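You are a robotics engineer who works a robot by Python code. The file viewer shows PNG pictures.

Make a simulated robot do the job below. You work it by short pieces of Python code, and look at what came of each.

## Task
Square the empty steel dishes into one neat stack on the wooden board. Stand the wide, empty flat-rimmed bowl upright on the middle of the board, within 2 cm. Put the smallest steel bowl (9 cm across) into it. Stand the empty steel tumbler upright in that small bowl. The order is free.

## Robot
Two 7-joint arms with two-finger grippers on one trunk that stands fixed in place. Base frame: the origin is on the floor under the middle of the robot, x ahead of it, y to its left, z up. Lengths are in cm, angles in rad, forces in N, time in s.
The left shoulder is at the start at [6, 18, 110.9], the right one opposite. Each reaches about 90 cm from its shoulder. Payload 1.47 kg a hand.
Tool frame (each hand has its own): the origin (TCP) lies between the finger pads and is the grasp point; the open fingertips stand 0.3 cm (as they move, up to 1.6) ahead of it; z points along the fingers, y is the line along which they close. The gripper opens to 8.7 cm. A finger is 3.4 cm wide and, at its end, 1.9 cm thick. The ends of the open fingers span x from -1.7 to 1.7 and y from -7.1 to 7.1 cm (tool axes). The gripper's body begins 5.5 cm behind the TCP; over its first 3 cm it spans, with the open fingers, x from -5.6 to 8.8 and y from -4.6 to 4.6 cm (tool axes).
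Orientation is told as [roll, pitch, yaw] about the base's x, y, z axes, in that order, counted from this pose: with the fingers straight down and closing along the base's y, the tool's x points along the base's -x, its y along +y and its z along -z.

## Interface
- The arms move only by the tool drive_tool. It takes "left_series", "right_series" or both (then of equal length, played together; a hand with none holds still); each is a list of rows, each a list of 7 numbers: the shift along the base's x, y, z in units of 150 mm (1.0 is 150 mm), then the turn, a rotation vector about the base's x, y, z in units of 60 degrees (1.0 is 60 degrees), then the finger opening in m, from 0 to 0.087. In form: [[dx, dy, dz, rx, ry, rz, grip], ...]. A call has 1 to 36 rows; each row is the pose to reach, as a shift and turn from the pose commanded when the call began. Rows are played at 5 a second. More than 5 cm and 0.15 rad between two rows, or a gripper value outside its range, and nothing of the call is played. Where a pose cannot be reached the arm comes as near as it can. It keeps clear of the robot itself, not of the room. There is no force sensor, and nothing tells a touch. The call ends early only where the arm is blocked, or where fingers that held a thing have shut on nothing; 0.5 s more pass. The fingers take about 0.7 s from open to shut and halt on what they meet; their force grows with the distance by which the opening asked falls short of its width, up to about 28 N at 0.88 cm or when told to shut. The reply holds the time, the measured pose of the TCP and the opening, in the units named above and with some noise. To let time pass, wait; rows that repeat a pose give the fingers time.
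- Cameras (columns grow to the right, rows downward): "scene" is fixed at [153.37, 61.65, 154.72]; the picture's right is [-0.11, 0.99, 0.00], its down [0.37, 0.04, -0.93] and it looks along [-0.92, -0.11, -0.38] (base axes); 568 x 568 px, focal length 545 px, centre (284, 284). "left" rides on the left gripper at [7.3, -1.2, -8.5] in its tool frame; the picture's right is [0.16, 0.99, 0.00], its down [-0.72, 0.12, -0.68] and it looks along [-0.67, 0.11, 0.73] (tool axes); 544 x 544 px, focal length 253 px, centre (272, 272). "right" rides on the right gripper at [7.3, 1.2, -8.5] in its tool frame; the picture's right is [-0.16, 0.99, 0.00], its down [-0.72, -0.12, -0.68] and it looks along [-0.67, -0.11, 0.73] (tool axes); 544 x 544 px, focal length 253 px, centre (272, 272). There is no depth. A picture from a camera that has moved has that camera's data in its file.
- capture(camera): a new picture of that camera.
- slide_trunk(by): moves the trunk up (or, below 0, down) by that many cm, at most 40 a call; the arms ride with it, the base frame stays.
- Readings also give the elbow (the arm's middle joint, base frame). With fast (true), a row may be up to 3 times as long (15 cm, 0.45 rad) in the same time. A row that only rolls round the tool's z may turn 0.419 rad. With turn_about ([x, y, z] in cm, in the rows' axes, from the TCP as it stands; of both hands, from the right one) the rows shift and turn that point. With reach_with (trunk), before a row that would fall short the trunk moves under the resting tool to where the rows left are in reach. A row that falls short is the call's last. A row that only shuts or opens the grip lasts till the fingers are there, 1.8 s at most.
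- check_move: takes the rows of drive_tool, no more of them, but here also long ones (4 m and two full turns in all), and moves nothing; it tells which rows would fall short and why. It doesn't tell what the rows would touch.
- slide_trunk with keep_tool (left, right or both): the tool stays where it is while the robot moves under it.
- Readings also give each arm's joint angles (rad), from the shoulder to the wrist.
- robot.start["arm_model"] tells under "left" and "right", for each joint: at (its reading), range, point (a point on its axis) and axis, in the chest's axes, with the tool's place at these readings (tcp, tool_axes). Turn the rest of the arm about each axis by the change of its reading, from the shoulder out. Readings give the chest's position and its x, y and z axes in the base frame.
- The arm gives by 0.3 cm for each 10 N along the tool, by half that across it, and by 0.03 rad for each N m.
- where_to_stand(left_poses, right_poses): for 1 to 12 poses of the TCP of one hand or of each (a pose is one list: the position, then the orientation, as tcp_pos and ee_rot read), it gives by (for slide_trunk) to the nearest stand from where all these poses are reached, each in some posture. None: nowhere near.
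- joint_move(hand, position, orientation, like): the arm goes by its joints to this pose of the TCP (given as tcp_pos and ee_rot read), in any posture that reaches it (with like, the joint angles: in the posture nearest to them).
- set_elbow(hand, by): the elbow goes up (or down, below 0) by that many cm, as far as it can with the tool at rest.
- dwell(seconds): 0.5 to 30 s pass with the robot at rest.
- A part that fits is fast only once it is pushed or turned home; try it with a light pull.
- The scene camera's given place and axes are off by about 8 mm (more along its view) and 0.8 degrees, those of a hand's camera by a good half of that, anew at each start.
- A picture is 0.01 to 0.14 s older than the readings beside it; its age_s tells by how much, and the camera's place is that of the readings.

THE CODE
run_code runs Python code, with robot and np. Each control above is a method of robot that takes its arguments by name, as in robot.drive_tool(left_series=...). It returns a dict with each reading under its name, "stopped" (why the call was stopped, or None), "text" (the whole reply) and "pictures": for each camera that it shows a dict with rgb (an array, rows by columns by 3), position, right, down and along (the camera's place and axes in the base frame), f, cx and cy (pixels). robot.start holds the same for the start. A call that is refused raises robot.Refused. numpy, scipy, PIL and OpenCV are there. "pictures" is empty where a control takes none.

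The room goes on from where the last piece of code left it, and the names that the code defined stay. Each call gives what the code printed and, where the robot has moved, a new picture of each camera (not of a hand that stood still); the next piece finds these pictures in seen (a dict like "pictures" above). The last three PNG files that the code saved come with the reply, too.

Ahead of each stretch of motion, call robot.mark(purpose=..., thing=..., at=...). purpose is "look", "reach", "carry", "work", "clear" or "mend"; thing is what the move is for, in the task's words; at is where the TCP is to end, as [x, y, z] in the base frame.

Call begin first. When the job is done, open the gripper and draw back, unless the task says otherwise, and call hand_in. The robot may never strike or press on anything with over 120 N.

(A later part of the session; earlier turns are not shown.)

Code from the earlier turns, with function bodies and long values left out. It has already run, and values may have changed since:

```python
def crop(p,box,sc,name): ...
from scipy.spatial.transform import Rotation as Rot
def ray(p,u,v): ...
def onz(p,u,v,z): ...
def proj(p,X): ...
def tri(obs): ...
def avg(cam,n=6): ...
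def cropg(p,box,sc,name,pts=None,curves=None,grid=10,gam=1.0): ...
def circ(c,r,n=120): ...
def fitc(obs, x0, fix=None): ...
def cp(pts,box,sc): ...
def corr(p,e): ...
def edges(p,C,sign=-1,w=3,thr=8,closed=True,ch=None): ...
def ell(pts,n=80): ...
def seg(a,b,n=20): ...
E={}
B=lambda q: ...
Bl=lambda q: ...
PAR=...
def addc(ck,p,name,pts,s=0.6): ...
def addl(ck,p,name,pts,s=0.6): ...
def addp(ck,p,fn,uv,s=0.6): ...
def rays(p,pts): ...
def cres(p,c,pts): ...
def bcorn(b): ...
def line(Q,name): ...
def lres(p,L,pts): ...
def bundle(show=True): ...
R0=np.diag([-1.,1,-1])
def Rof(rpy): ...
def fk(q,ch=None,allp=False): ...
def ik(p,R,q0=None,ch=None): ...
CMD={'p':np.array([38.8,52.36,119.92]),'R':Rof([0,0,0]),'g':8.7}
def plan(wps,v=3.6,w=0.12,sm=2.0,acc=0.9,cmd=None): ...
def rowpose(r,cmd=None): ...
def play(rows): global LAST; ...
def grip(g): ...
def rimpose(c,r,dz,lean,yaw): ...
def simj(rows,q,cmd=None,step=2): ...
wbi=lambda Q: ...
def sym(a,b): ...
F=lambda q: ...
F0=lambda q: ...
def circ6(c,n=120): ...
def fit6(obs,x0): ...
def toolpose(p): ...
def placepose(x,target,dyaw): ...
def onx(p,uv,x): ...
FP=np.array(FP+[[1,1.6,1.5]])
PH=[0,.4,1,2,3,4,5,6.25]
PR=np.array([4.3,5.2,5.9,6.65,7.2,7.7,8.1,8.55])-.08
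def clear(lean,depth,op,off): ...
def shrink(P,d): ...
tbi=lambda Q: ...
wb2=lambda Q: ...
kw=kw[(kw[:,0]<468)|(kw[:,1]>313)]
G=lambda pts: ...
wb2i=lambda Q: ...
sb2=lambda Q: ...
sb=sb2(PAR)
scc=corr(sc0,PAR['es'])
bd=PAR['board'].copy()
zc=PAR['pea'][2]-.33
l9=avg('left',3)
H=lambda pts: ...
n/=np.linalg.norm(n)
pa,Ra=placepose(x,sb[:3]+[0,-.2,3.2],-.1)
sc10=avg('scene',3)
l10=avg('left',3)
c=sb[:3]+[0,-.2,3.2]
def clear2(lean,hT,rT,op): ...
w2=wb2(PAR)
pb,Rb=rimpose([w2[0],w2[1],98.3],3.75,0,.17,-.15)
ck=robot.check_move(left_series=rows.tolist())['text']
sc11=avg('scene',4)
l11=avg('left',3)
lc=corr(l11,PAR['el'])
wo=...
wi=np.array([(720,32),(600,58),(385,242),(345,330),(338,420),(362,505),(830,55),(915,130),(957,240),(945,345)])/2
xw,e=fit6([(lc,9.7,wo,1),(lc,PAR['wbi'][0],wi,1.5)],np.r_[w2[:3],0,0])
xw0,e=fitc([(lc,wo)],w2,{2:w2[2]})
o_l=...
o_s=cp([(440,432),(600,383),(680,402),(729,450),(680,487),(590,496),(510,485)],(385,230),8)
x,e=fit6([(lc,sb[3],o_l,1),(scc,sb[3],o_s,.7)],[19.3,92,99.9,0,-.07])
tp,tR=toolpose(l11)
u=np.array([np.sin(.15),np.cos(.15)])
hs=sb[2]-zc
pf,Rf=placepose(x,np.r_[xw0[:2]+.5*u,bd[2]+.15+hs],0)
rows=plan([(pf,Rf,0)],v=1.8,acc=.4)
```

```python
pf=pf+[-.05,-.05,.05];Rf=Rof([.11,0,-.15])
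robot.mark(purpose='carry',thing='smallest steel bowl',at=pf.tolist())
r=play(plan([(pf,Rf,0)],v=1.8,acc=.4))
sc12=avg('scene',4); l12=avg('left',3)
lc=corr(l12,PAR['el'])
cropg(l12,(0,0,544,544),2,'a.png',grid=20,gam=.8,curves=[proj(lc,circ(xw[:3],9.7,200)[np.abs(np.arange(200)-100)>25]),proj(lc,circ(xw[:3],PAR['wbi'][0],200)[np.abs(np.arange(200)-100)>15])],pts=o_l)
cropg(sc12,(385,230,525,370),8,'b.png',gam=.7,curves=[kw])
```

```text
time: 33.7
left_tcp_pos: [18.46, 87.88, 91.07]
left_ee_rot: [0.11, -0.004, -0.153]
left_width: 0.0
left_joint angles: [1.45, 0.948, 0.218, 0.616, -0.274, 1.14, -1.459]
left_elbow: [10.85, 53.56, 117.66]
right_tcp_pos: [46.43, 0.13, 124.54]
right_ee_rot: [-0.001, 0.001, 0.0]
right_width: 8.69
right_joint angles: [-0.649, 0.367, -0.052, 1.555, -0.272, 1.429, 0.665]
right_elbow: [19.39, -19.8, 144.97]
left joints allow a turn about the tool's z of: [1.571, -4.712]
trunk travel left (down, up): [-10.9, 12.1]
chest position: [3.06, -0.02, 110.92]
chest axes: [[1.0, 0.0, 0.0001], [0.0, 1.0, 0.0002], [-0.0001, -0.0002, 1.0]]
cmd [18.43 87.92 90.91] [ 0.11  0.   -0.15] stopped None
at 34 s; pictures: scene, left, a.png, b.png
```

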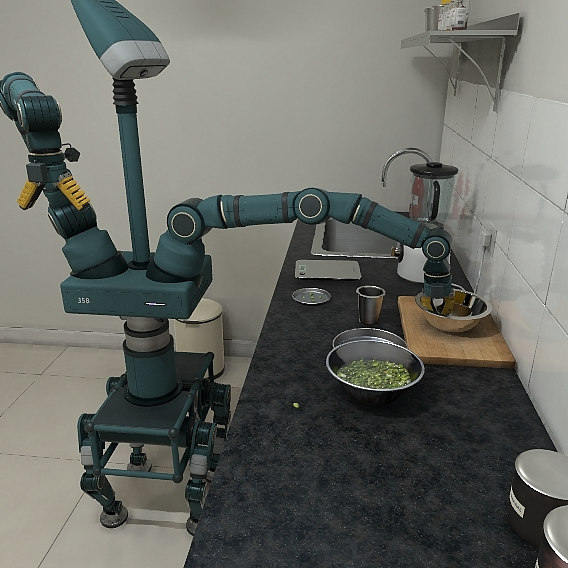

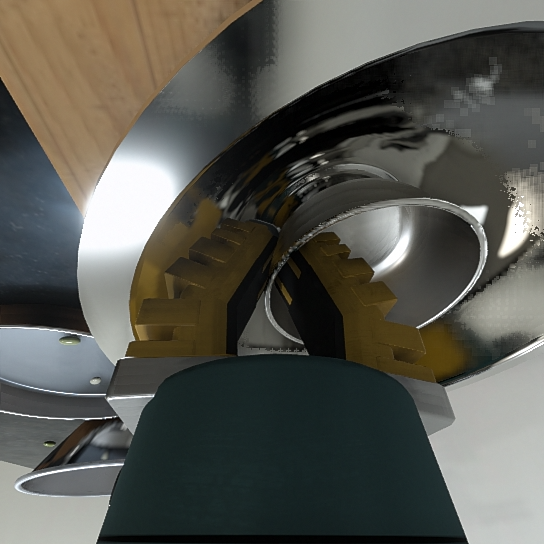

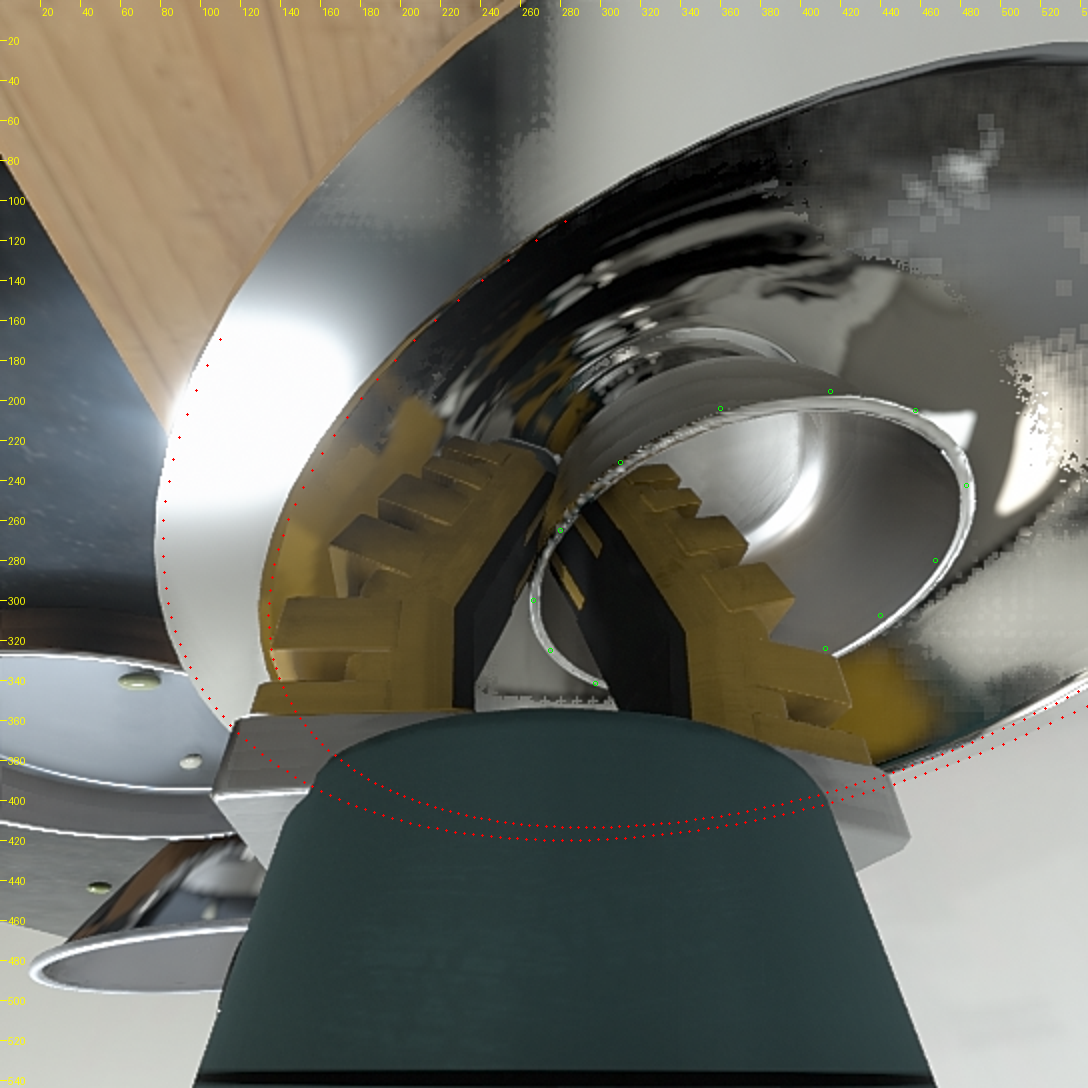

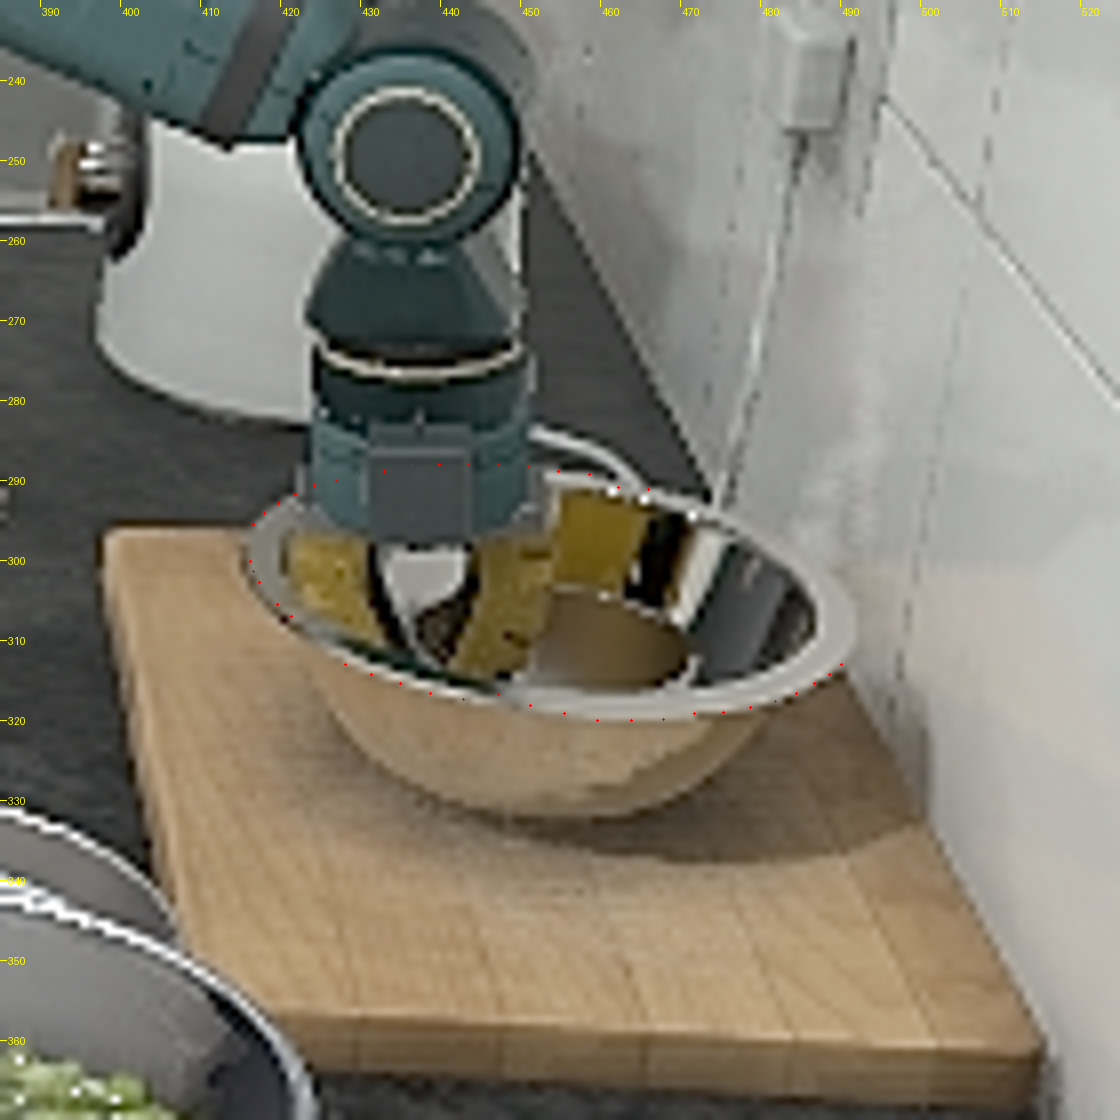

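```python
u3=np.r_[u,0];Z=np.array([0,0,1.])
def row(d,g): return np.r_[np.array(d)/15,0,0,0,g/100]
robot.mark(purpose='clear',thing='smallest steel bowl',at=(CMD['p']-.35*u3+3*Z).tolist())
rel=np.array([row(.06*u3+.12*Z,1.3),row(.22*u3+.3*Z,1.3),row(.25*u3+.4*Z,1.3),row(.15*u3+.6*Z,1.3),row(-.1*u3+1.05*Z,1.3),row(-.3*u3+1.9*Z,1.3),row(-.35*u3+3*Z,1.3)])
print(robot.check_move(left_series=rel.tolist())['text'])
r=play(rel)
sc13=avg('scene',3); l13=avg('left',3)
cropg(l13,(0,0,544,544),2,'a.png',grid=20,gam=.8)
cropg(sc13,(385,230,525,370),8,'b.png',gam=.7,curves=[kw])
```

```text
every row is in reach
time: 35.6
left_tcp_pos: [18.44, 87.59, 93.84]
left_ee_rot: [0.11, -0.004, -0.153]
left_width: 1.48
left_joint angles: [1.454, 0.885, 0.218, 0.661, -0.267, 1.159, -1.457]
left_elbow: [10.53, 53.34, 119.59]
right_tcp_pos: [46.44, 0.14, 124.54]
right_ee_rot: [-0.001, 0.001, 0.0]
right_width: 8.69
right_joint angles: [-0.649, 0.367, -0.052, 1.555, -0.272, 1.429, 0.665]
right_elbow: [19.39, -19.8, 144.97]
left joints allow a turn about the tool's z of: [1.571, -4.712]
trunk travel left (down, up): [-10.9, 12.1]
chest position: [3.07, -0.01, 110.91]
chest axes: [[1.0, 0.0, 0.0001], [0.0, 1.0, 0.0001], [-0.0001, -0.0001, 1.0]]
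cmd [18.38 87.57 93.91] [ 0.11  0.   -0.15] stopped None
at 36 s; pictures: scene, left, a.png, b.png
```

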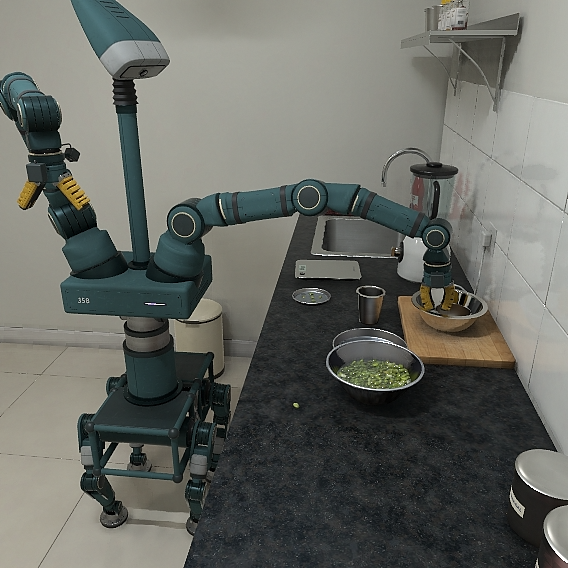

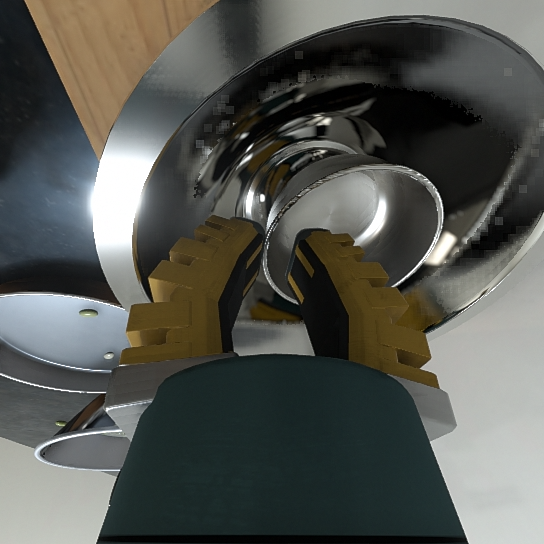

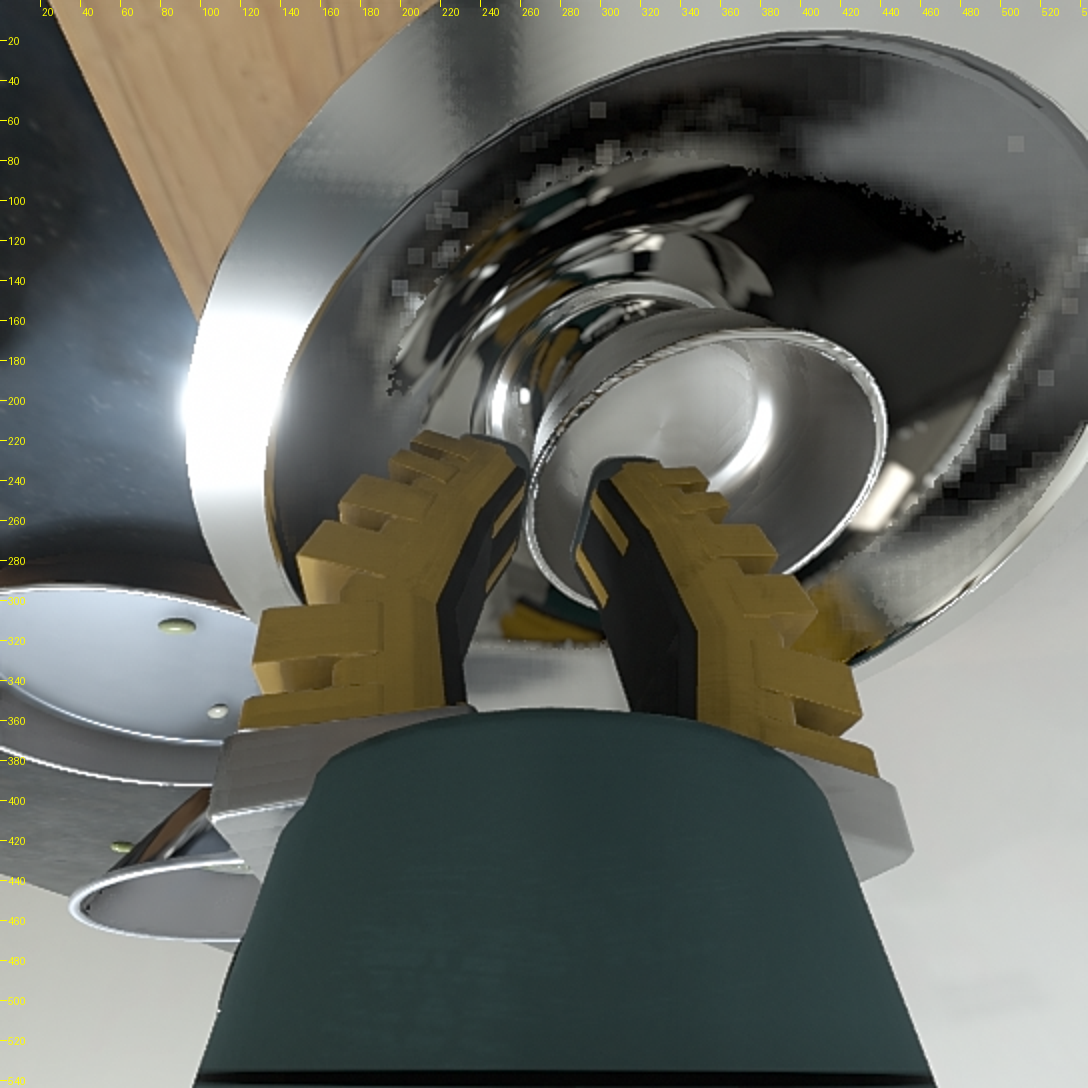

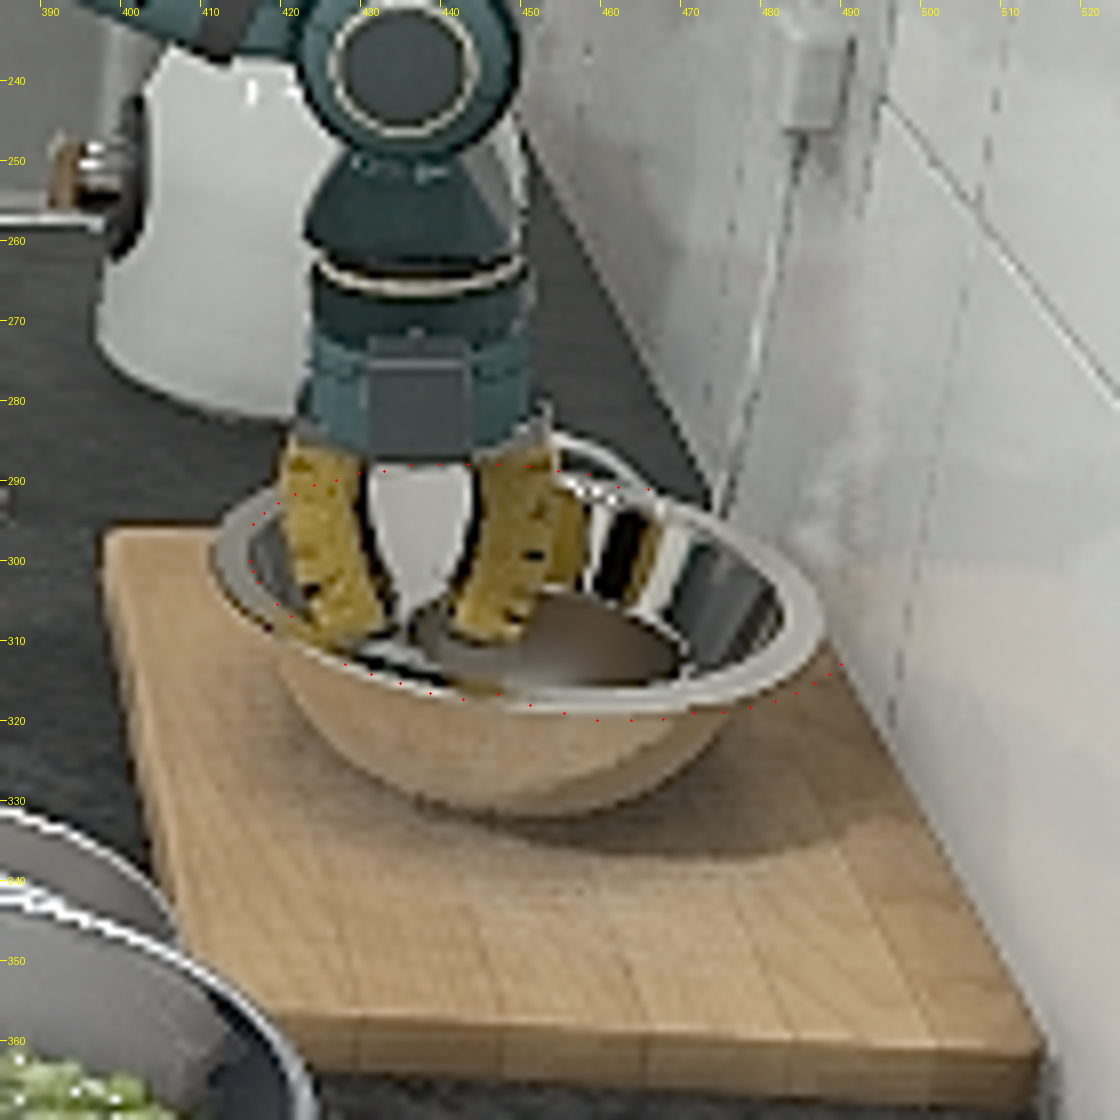

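```python
lc=corr(l13,PAR['el'])
wo=np.array([(436,2),(350,75),(290,145),(235,230),(200,320),(186,450),(200,535),(245,615)])/2
wi=np.array([(830,31),(690,47),(560,95),(440,173),(350,262),(285,375),(266,470),(275,550),(1000,70),(1080,138)])/2
xw,e=fit6([(lc,9.7,wo,1),(lc,8.58,wi,1.5)],[19,90.4,94.7,0,0]);print('wide',xw,e)
o_l=np.array([(527,510),(545,440),(600,378),(680,338),(765,328),(850,355),(888,430),(870,500),(830,550),(785,584),(590,610),(545,575)])/2
x,e=fit6([(lc,sb[3],o_l,1)],[19.3,91.7,92.4,0,0]);print('small',x,e)
print(fitc([(lc,o_l)],[19,91.7,92.4,4.67],{3:sb[3]}))
kw2=edges(sc13,proj(scc,circ([19,90.45,w2[2]],w2[3],60)),-1,2,6);kw2=kw2[((kw2[:,0]<418)|(kw2[:,1]>313))]
print('scene',fitc([(scc,kw2)],w2,{2:w2[2],3:w2[3]}),fitc([(scc,kw)],w2,{2:w2[2],3:w2[3]}),bd[:2])
print('floor centre',onz(lc,331,216.5,bd[2]+.35))
cropg(l13,(0,0,544,400),2.3,'a.png',grid=20,gam=.8,curves=[proj(lc,circ6(np.r_[x[:3],sb[3],x[3:]])),proj(lc,circ([xw[0],xw[1],bd[2]+.15],3.7))])
```

```text
wide [18.95328903 90.18160834 94.44635154  0.02887665  0.03467683] 0.6762698601059369
small [19.20795406 91.47690685 92.53637162 -0.04414938 -0.02797216] 0.665586024693594
(array([19.09, 91.38, 92.72,  4.67]), 1.6)
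scene (array([19.  , 90.47, 94.57,  9.72]), 0.54) (array([19.12, 91.43, 94.57,  9.72]), 0.51) [19.25693642 91.27890416]
floor centre [19.43155404 91.58303901 88.54441637]
at 36 s; pictures: a.png
```

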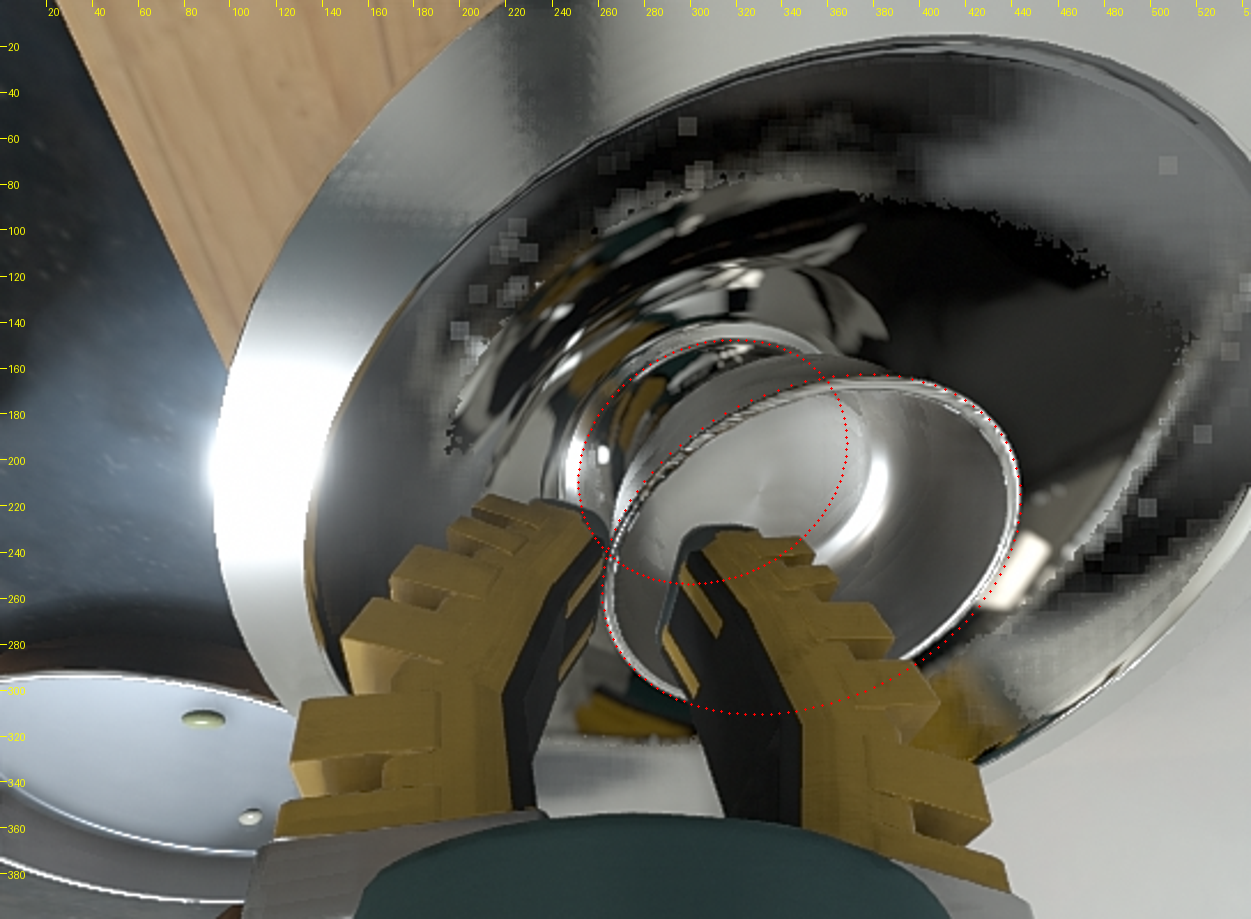

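```python
tb=PAR['tb'].copy();lean4,yaw4=.2,-.1
g3,R3=rimpose(tb,3.3,-1.35,lean4,yaw4)
pre3=g3-6*R3[:,2]
rows=plan([(CMD['p']+[0,-.3,5.2],Rof([.17,0,-.15]),1.3),(np.array([17,78,100.3]),R3,3.0),(pre3,R3,3.0)],v=3.2,acc=.7,sm=1.3)
ck=robot.check_move(left_series=rows.tolist())['text'];print(ck);simj(rows,LAST['left_joint angles'],step=1)
assert 'every row' in ck
robot.mark(purpose='reach',thing='steel tumbler',at=g3.tolist())
r=play(rows)
sc14=avg('scene',4); l14=avg('left',3)
lc=corr(l14,PAR['el'])
cropg(l14,(0,0,544,544),2,'a.png',grid=20,gam=.8,curves=[proj(lc,circ(tb[:3],tb[3])),proj(lc,circ(tb[:3],PAR['tbi'][0]))])
cropg(sc14,(325,230,525,370),6,'b.png',gam=.7,curves=[kw2])
```

```text
every row is in reach
0 [18.4 87.6 94.3] [ 1.45  0.87  0.22  0.67 -0.27  1.15 -1.45] 0.0
1 [18.4 87.5 95.4] [ 1.46  0.84  0.22  0.7  -0.27  1.14 -1.45] 0.0
2 [18.4 87.3 97.2] [ 1.46  0.79  0.22  0.75 -0.27  1.12 -1.44] 0.0
3 [18.3 86.5 98.9] [ 1.47  0.72  0.22  0.86 -0.27  1.07 -1.42] 0.0
4 [17.8 83.7 99.6] [ 1.49  0.59  0.21  1.09 -0.26  0.96 -1.38] 0.0
5 [ 17.4  80.6 100. ] [ 1.5   0.49  0.21  1.28 -0.26  0.86 -1.34] 0.0
6 [ 16.9  77.5 100.2] [ 1.51  0.4   0.2   1.45 -0.25  0.77 -1.31] 0.0
7 [ 16.5  74.4 100.1] [ 1.51  0.32  0.2   1.6  -0.25  0.7  -1.3 ] 0.0
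8 [ 16.   71.3 100. ] [ 1.52  0.25  0.2   1.73 -0.25  0.63 -1.28] 0.0
9 [15.6 68.9 99.9] [ 1.52  0.2   0.2   1.83 -0.25  0.59 -1.27] 0.0
10 [15.4 67.1 99.8] [ 1.52  0.16  0.19  1.9  -0.25  0.55 -1.27] 0.0
11 [15.2 66.  99.8] [ 1.53  0.14  0.19  1.94 -0.25  0.53 -1.26] 0.0
12 [15.1 65.6 99.7] [ 1.53  0.13  0.19  1.96 -0.25  0.53 -1.26] 0.0
time: 38.7
left_tcp_pos: [15.13, 65.62, 99.85]
left_ee_rot: [0.2, 0.002, -0.101]
left_width: 3.12
left_joint angles: [1.543, 0.138, 0.216, 1.955, -0.269, 0.525, -1.246]
left_elbow: [7.03, 38.1, 141.78]
right_tcp_pos: [46.44, 0.15, 124.54]
right_ee_rot: [-0.001, 0.001, 0.0]
right_width: 8.69
right_joint angles: [-0.648, 0.367, -0.052, 1.557, -0.272, 1.428, 0.665]
right_elbow: [19.39, -19.8, 144.97]
left joints allow a turn about the tool's z of: [1.92, -5.411]
trunk travel left (down, up): [-10.9, 12.1]
chest position: [3.11, -0.02, 111.01]
chest axes: [[1.0, 0.0, 0.0], [0.0, 1.0, 0.0], [0.0, 0.0, 1.0]]
cmd [15.14 65.63 99.74] [ 0.2  0.  -0.1] stopped None
at 39 s; pictures: scene, left, a.png, b.png
```

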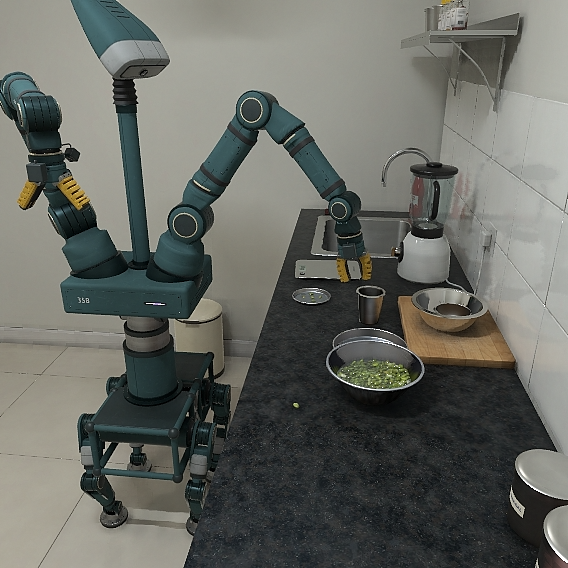

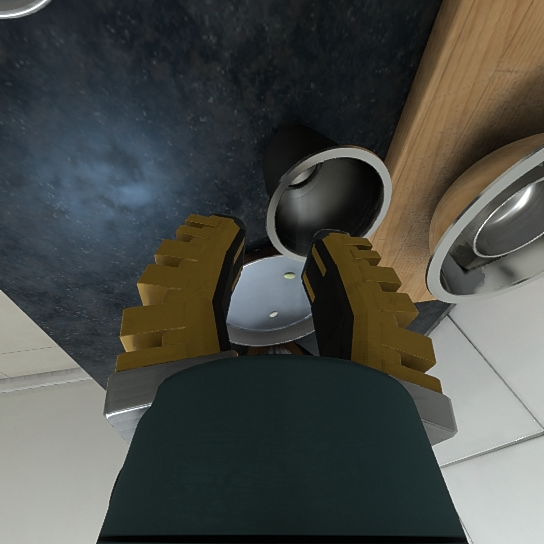

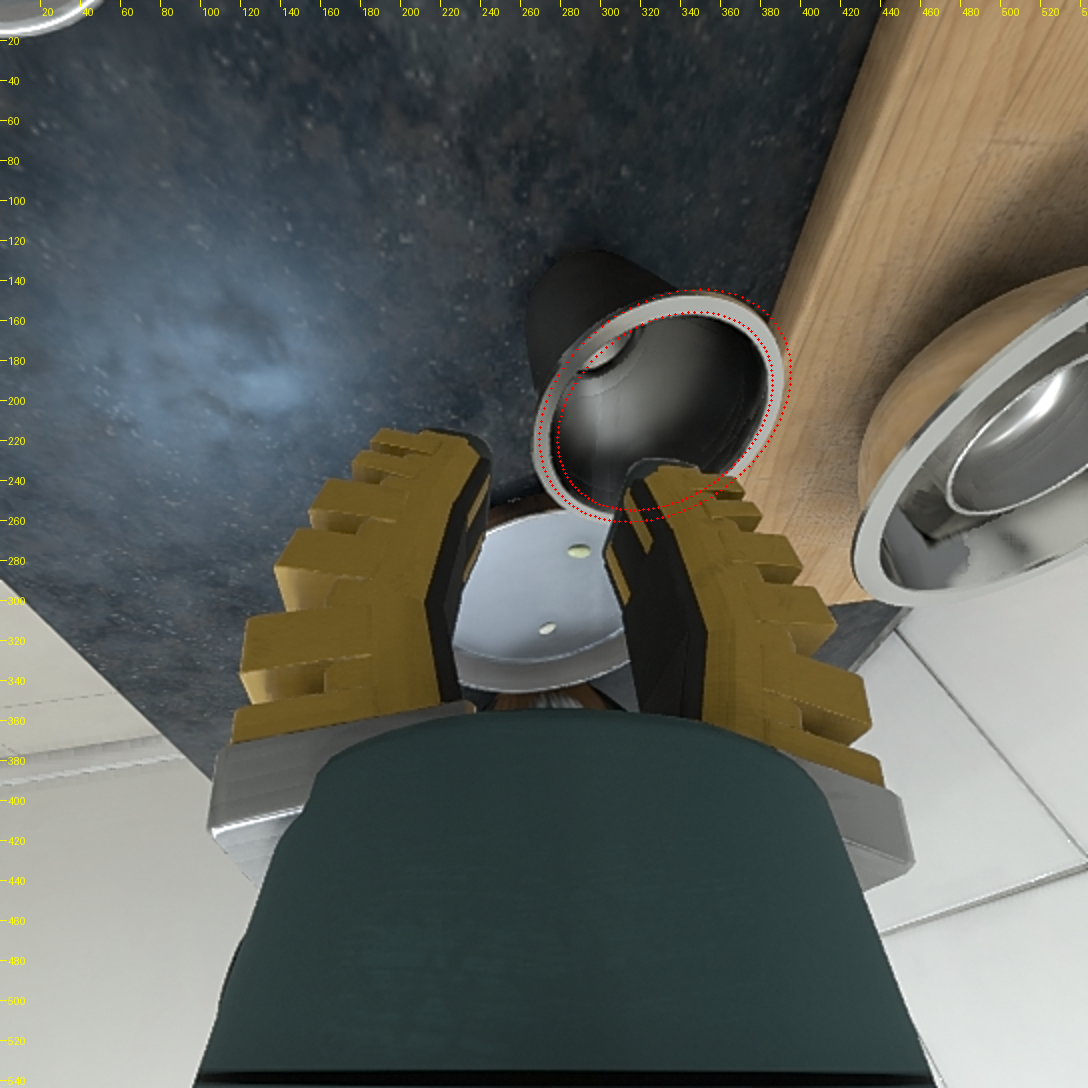

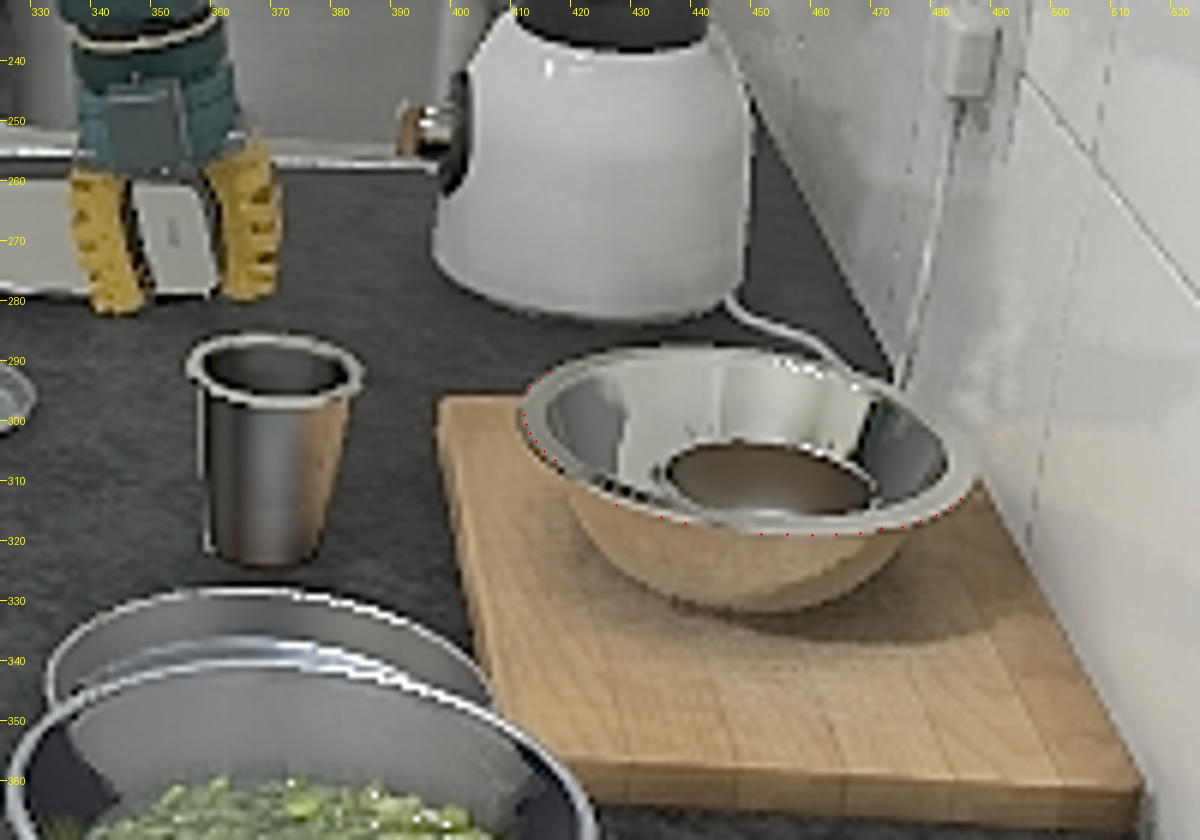

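```python
to=np.array([(534,440),(560,368),(620,316),(700,294),(760,315),(785,375),(772,430),(735,473),(600,522),(555,500)])/2
ti=np.array([(551,435),(575,378),(630,330),(700,314),(748,332),(768,382),(752,438),(600,509),(566,488)])/2
xt,e=fit6([(lc,tb[3],to,1),(lc,3.4,ti,1),(scc,tb[3],shrink(E['tb_s'],.3),1)],np.r_[tb[:3],0,0]);print(xt,e)
g3,R3=rimpose(np.r_[xt[:2],tb[2]],3.3,-1.55,lean4,yaw4)
robot.mark(purpose='reach',thing='steel tumbler',at=g3.tolist())
rows=plan([(g3,R3,2.6)],v=2.2,acc=.6)
last=rows[-1].copy();last[6]=0
r=play(np.r_[rows,[last]])
sc15=avg('scene',3); l15=avg('left',3)
lc=corr(l15,PAR['el'])
cropg(l15,(100,100,544,450),2.5,'a.png',grid=20,gam=.7,curves=[proj(lc,circ(xt[:3],tb[3],100))])
cropg(sc15,(315,255,435,335),10,'b.png',gam=.7,curves=[proj(scc,circ(xt[:3],tb[3],40)),proj(scc,circ(np.r_[xt[:2],zc],2.7,40))])
```

```text
[15.61856011 69.8922047  95.27397558  0.00720142  0.01008811] 0.5361120279963547
time: 41.0
left_tcp_pos: [15.38, 66.61, 93.72]
left_ee_rot: [0.198, 0.001, -0.101]
left_width: 0.0
left_joint angles: [1.497, 0.278, 0.164, 1.941, -0.358, 0.41, -1.168]
left_elbow: [7.6, 42.5, 138.22]
right_tcp_pos: [46.44, 0.13, 124.54]
right_ee_rot: [-0.001, 0.001, 0.0]
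right_width: 8.69
right_joint angles: [-0.648, 0.367, -0.052, 1.557, -0.272, 1.426, 0.665]
right_elbow: [19.39, -19.8, 144.97]
left joints allow a turn about the tool's z of: [2.269, -5.411]
trunk travel left (down, up): [-10.9, 12.1]
chest position: [3.11, -0.04, 111.01]
chest axes: [[1.0, 0.0, 0.0], [0.0, 1.0, 0.0002], [0.0, -0.0002, 1.0]]
cmd [15.29 66.61 93.66] [ 0.2  0.  -0.1] stopped None
at 41 s; pictures: scene, left, a.png, b.png
```

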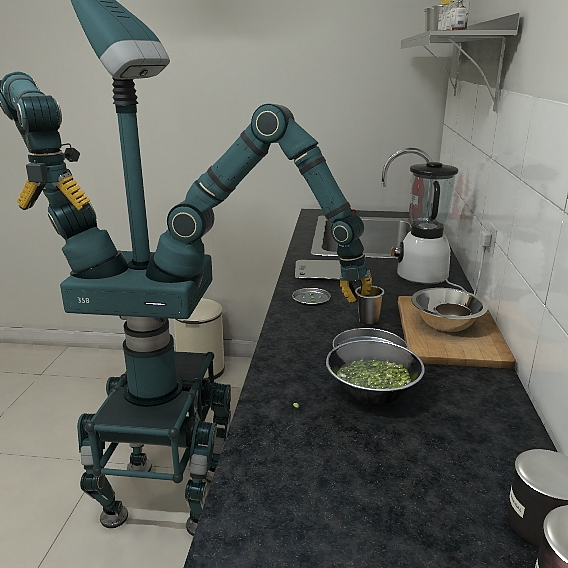

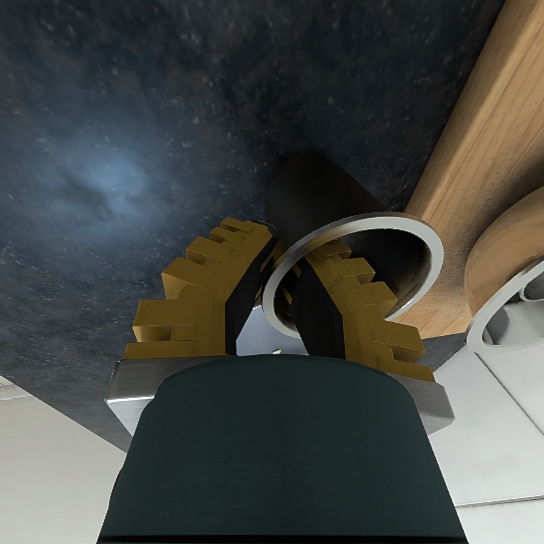

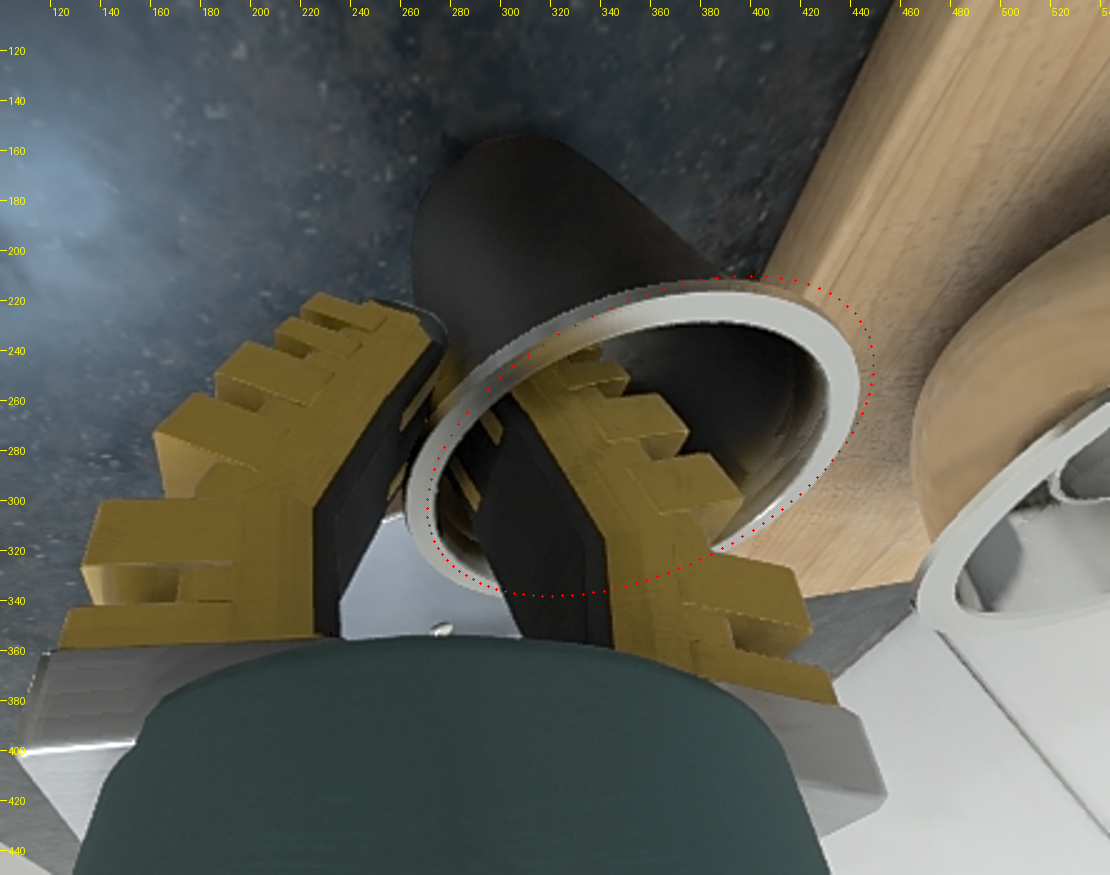

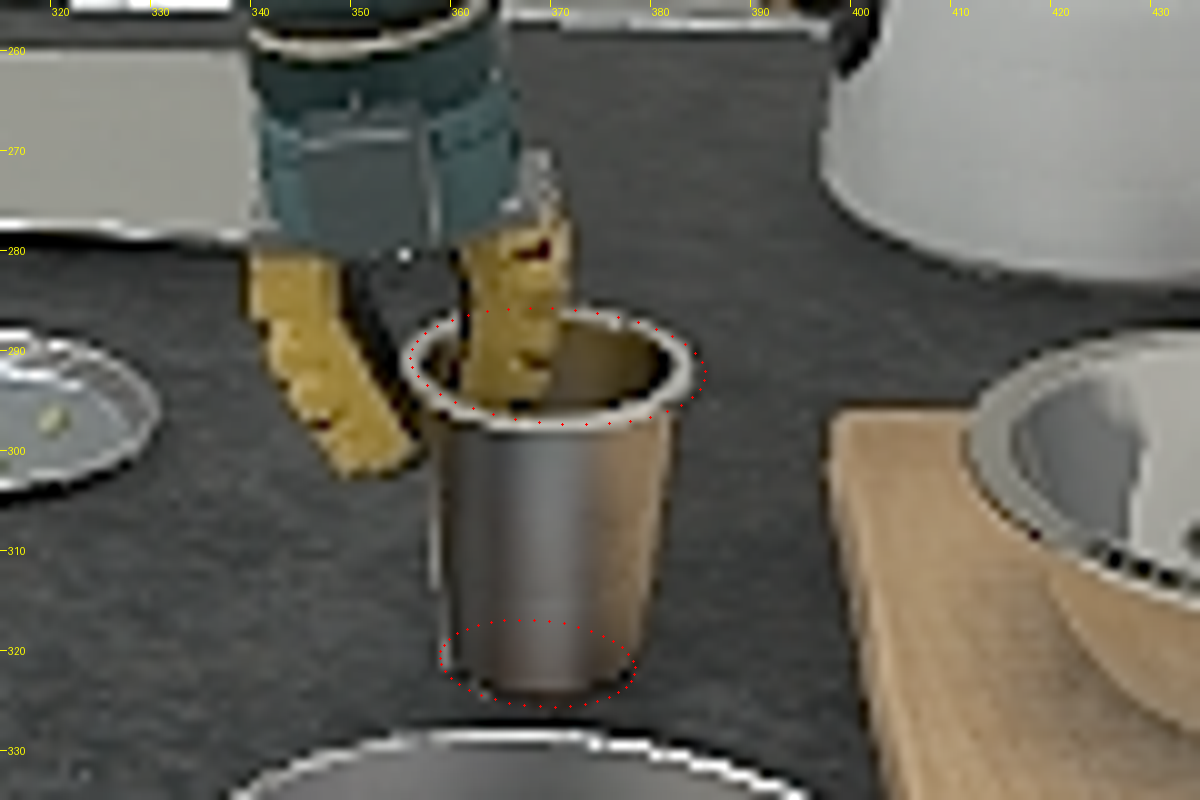

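```python
sbc=np.array([19.25,91.45]);ht=tb[2]-zc
p3,Rp3=rimpose(np.r_[sbc,bd[2]+.4+ht],3.1,-1.55,.18,-.15)
robot.mark(purpose='carry',thing='steel tumbler',at=p3.tolist())
wps=[(g3+[0,1,10.2],Rof([.19,0,-.11]),0),(np.array([18.2,84.5,g3[2]+10.2]),Rof([.21,0,-.15]),0),(p3+[0,-.2,5.4],Rof([.21,0,-.15]),0)]
al=plan(wps+[(p3,Rp3,0)],v=2.8,acc=.5,sm=1.5)
ck=robot.check_move(left_series=al.tolist())['text'];print(ck);simj(al,LAST['left_joint angles'],step=1)
assert 'every row' in ck
r=play(plan([(g3+[0,.1,2.5],R3,0)],v=2,acc=.6))
l16=avg('left',1)
m=(l15['rgb'].mean(2)>130);m[:205]=0;m[300:]=0;m[:,:340]=0;m[:,445:]=0;m&=np.abs(l15['rgb'][...,0]-l15['rgb'][...,2])<15
keep=((l16['rgb'].mean(2)>110)&(np.abs(l16['rgb'][...,0]-l16['rgb'][...,2])<25))[m].mean();print('lip pixels kept',m.sum(),keep)
if keep>.75 and r['stopped'] is None:
    r=play(plan(wps,v=2.8,acc=.5,sm=1.5))
sc17=avg('scene',4); l17=avg('left',3)
lc=corr(l17,PAR['el'])
cropg(l17,(0,0,544,544),2,'a.png',grid=20,gam=.7,curves=[proj(lc,circ(np.r_[sbc,92.45],sb[3],100))])
cropg(sc17,(385,220,525,360),8,'b.png',gam=.7,curves=[proj(scc,circ(np.r_[sbc,92.45],sb[3],40))])
```

```text
every row is in reach
0 [15.3 66.6 94. ] [ 1.5   0.27  0.17  1.94 -0.35  0.41 -1.18] 0.0
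1 [15.3 66.7 94.8] [ 1.51  0.26  0.18  1.93 -0.33  0.43 -1.19] 0.0
2 [15.3 66.8 96. ] [ 1.52  0.23  0.19  1.93 -0.31  0.47 -1.21] 0.0
3 [15.3 67.  97.8] [ 1.53  0.2   0.2   1.91 -0.28  0.51 -1.24] 0.0
4 [ 15.3  67.2 100. ] [ 1.55  0.17  0.21  1.89 -0.25  0.57 -1.28] 0.0
5 [ 15.3  67.6 102.5] [ 1.55  0.13  0.22  1.85 -0.22  0.64 -1.31] 0.0
6 [ 15.6  69.2 103.7] [ 1.55  0.15  0.23  1.78 -0.21  0.69 -1.33] 0.0
7 [ 16.   71.8 103.9] [ 1.55  0.21  0.23  1.68 -0.22  0.74 -1.34] 0.0
8 [ 16.5  74.5 103.9] [ 1.54  0.27  0.23  1.56 -0.23  0.79 -1.35] 0.0
9 [ 16.9  77.2 103.9] [ 1.53  0.34  0.23  1.44 -0.23  0.84 -1.36] 0.0
10 [ 17.4  79.9 103.9] [ 1.51  0.42  0.23  1.3  -0.24  0.9  -1.37] 0.0
11 [ 17.9  82.6 103.8] [ 1.5   0.5   0.23  1.15 -0.25  0.97 -1.39] 0.0
12 [ 18.3  85.1 103.3] [ 1.48  0.59  0.23  0.98 -0.26  1.04 -1.41] 0.0
13 [ 18.6  87.2 101.9] [ 1.46  0.69  0.22  0.83 -0.27  1.09 -1.43] 0.0
14 [ 18.8  88.1 100.1] [ 1.45  0.76  0.22  0.74 -0.27  1.11 -1.44] 0.0
15 [18.8 88.3 98.4] [ 1.45  0.79  0.22  0.72 -0.27  1.11 -1.44] 0.0
16 [18.8 88.3 97.2] [ 1.45  0.81  0.22  0.72 -0.27  1.1  -1.44] 0.0
17 [18.8 88.4 96.4] [ 1.45  0.83  0.21  0.71 -0.27  1.1  -1.44] 0.0
18 [18.8 88.4 96.1] [ 1.45  0.83  0.21  0.71 -0.27  1.1  -1.44] 0.0
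time: 42.4
left_tcp_pos: [15.38, 66.64, 96.12]
left_ee_rot: [0.198, 0.003, -0.101]
left_width: 0.0
left_joint angles: [1.513, 0.229, 0.183, 1.932, -0.319, 0.464, -1.203]
left_elbow: [7.34, 40.96, 139.94]
right_tcp_pos: [46.44, 0.16, 124.54]
right_ee_rot: [-0.001, 0.001, 0.0]
right_width: 8.69
right_joint angles: [-0.648, 0.367, -0.052, 1.557, -0.272, 1.428, 0.665]
right_elbow: [19.39, -19.8, 144.97]
left joints allow a turn about the tool's z of: [2.269, -5.411]
trunk travel left (down, up): [-10.9, 12.1]
chest position: [3.11, -0.02, 111.01]
chest axes: [[1.0, 0.0, 0.0], [0.0, 1.0, 0.0], [0.0, 0.0, 1.0]]
cmd [15.29 66.71 96.16] [ 0.2  0.  -0.1] stopped None
lip pixels kept 1640 0.9945121951219512
time: 46.0
left_tcp_pos: [18.88, 88.32, 101.54]
left_ee_rot: [0.201, 0.004, -0.149]
left_width: 0.0
left_joint angles: [1.459, 0.752, 0.248, 0.721, -0.297, 1.143, -1.429]
left_elbow: [9.95, 51.88, 124.44]
right_tcp_pos: [46.45, 0.18, 124.54]
right_ee_rot: [-0.001, 0.001, 0.0]
right_width: 8.69
right_joint angles: [-0.648, 0.367, -0.052, 1.557, -0.272, 1.428, 0.665]
right_elbow: [19.39, -19.8, 144.97]
left joints allow a turn about the tool's z of: [1.745, -4.712]
trunk travel left (down, up): [-10.9, 12.1]
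chest position: [3.12, -0.0, 111.0]
chest axes: [[1.0, 0.0, -0.0001], [0.0, 1.0, -0.0002], [0.0001, 0.0002, 1.0]]
cmd [ 18.79  88.18 101.46] [ 0.21  0.   -0.15] stopped None
at 46 s; pictures: scene, left, a.png, b.png
```

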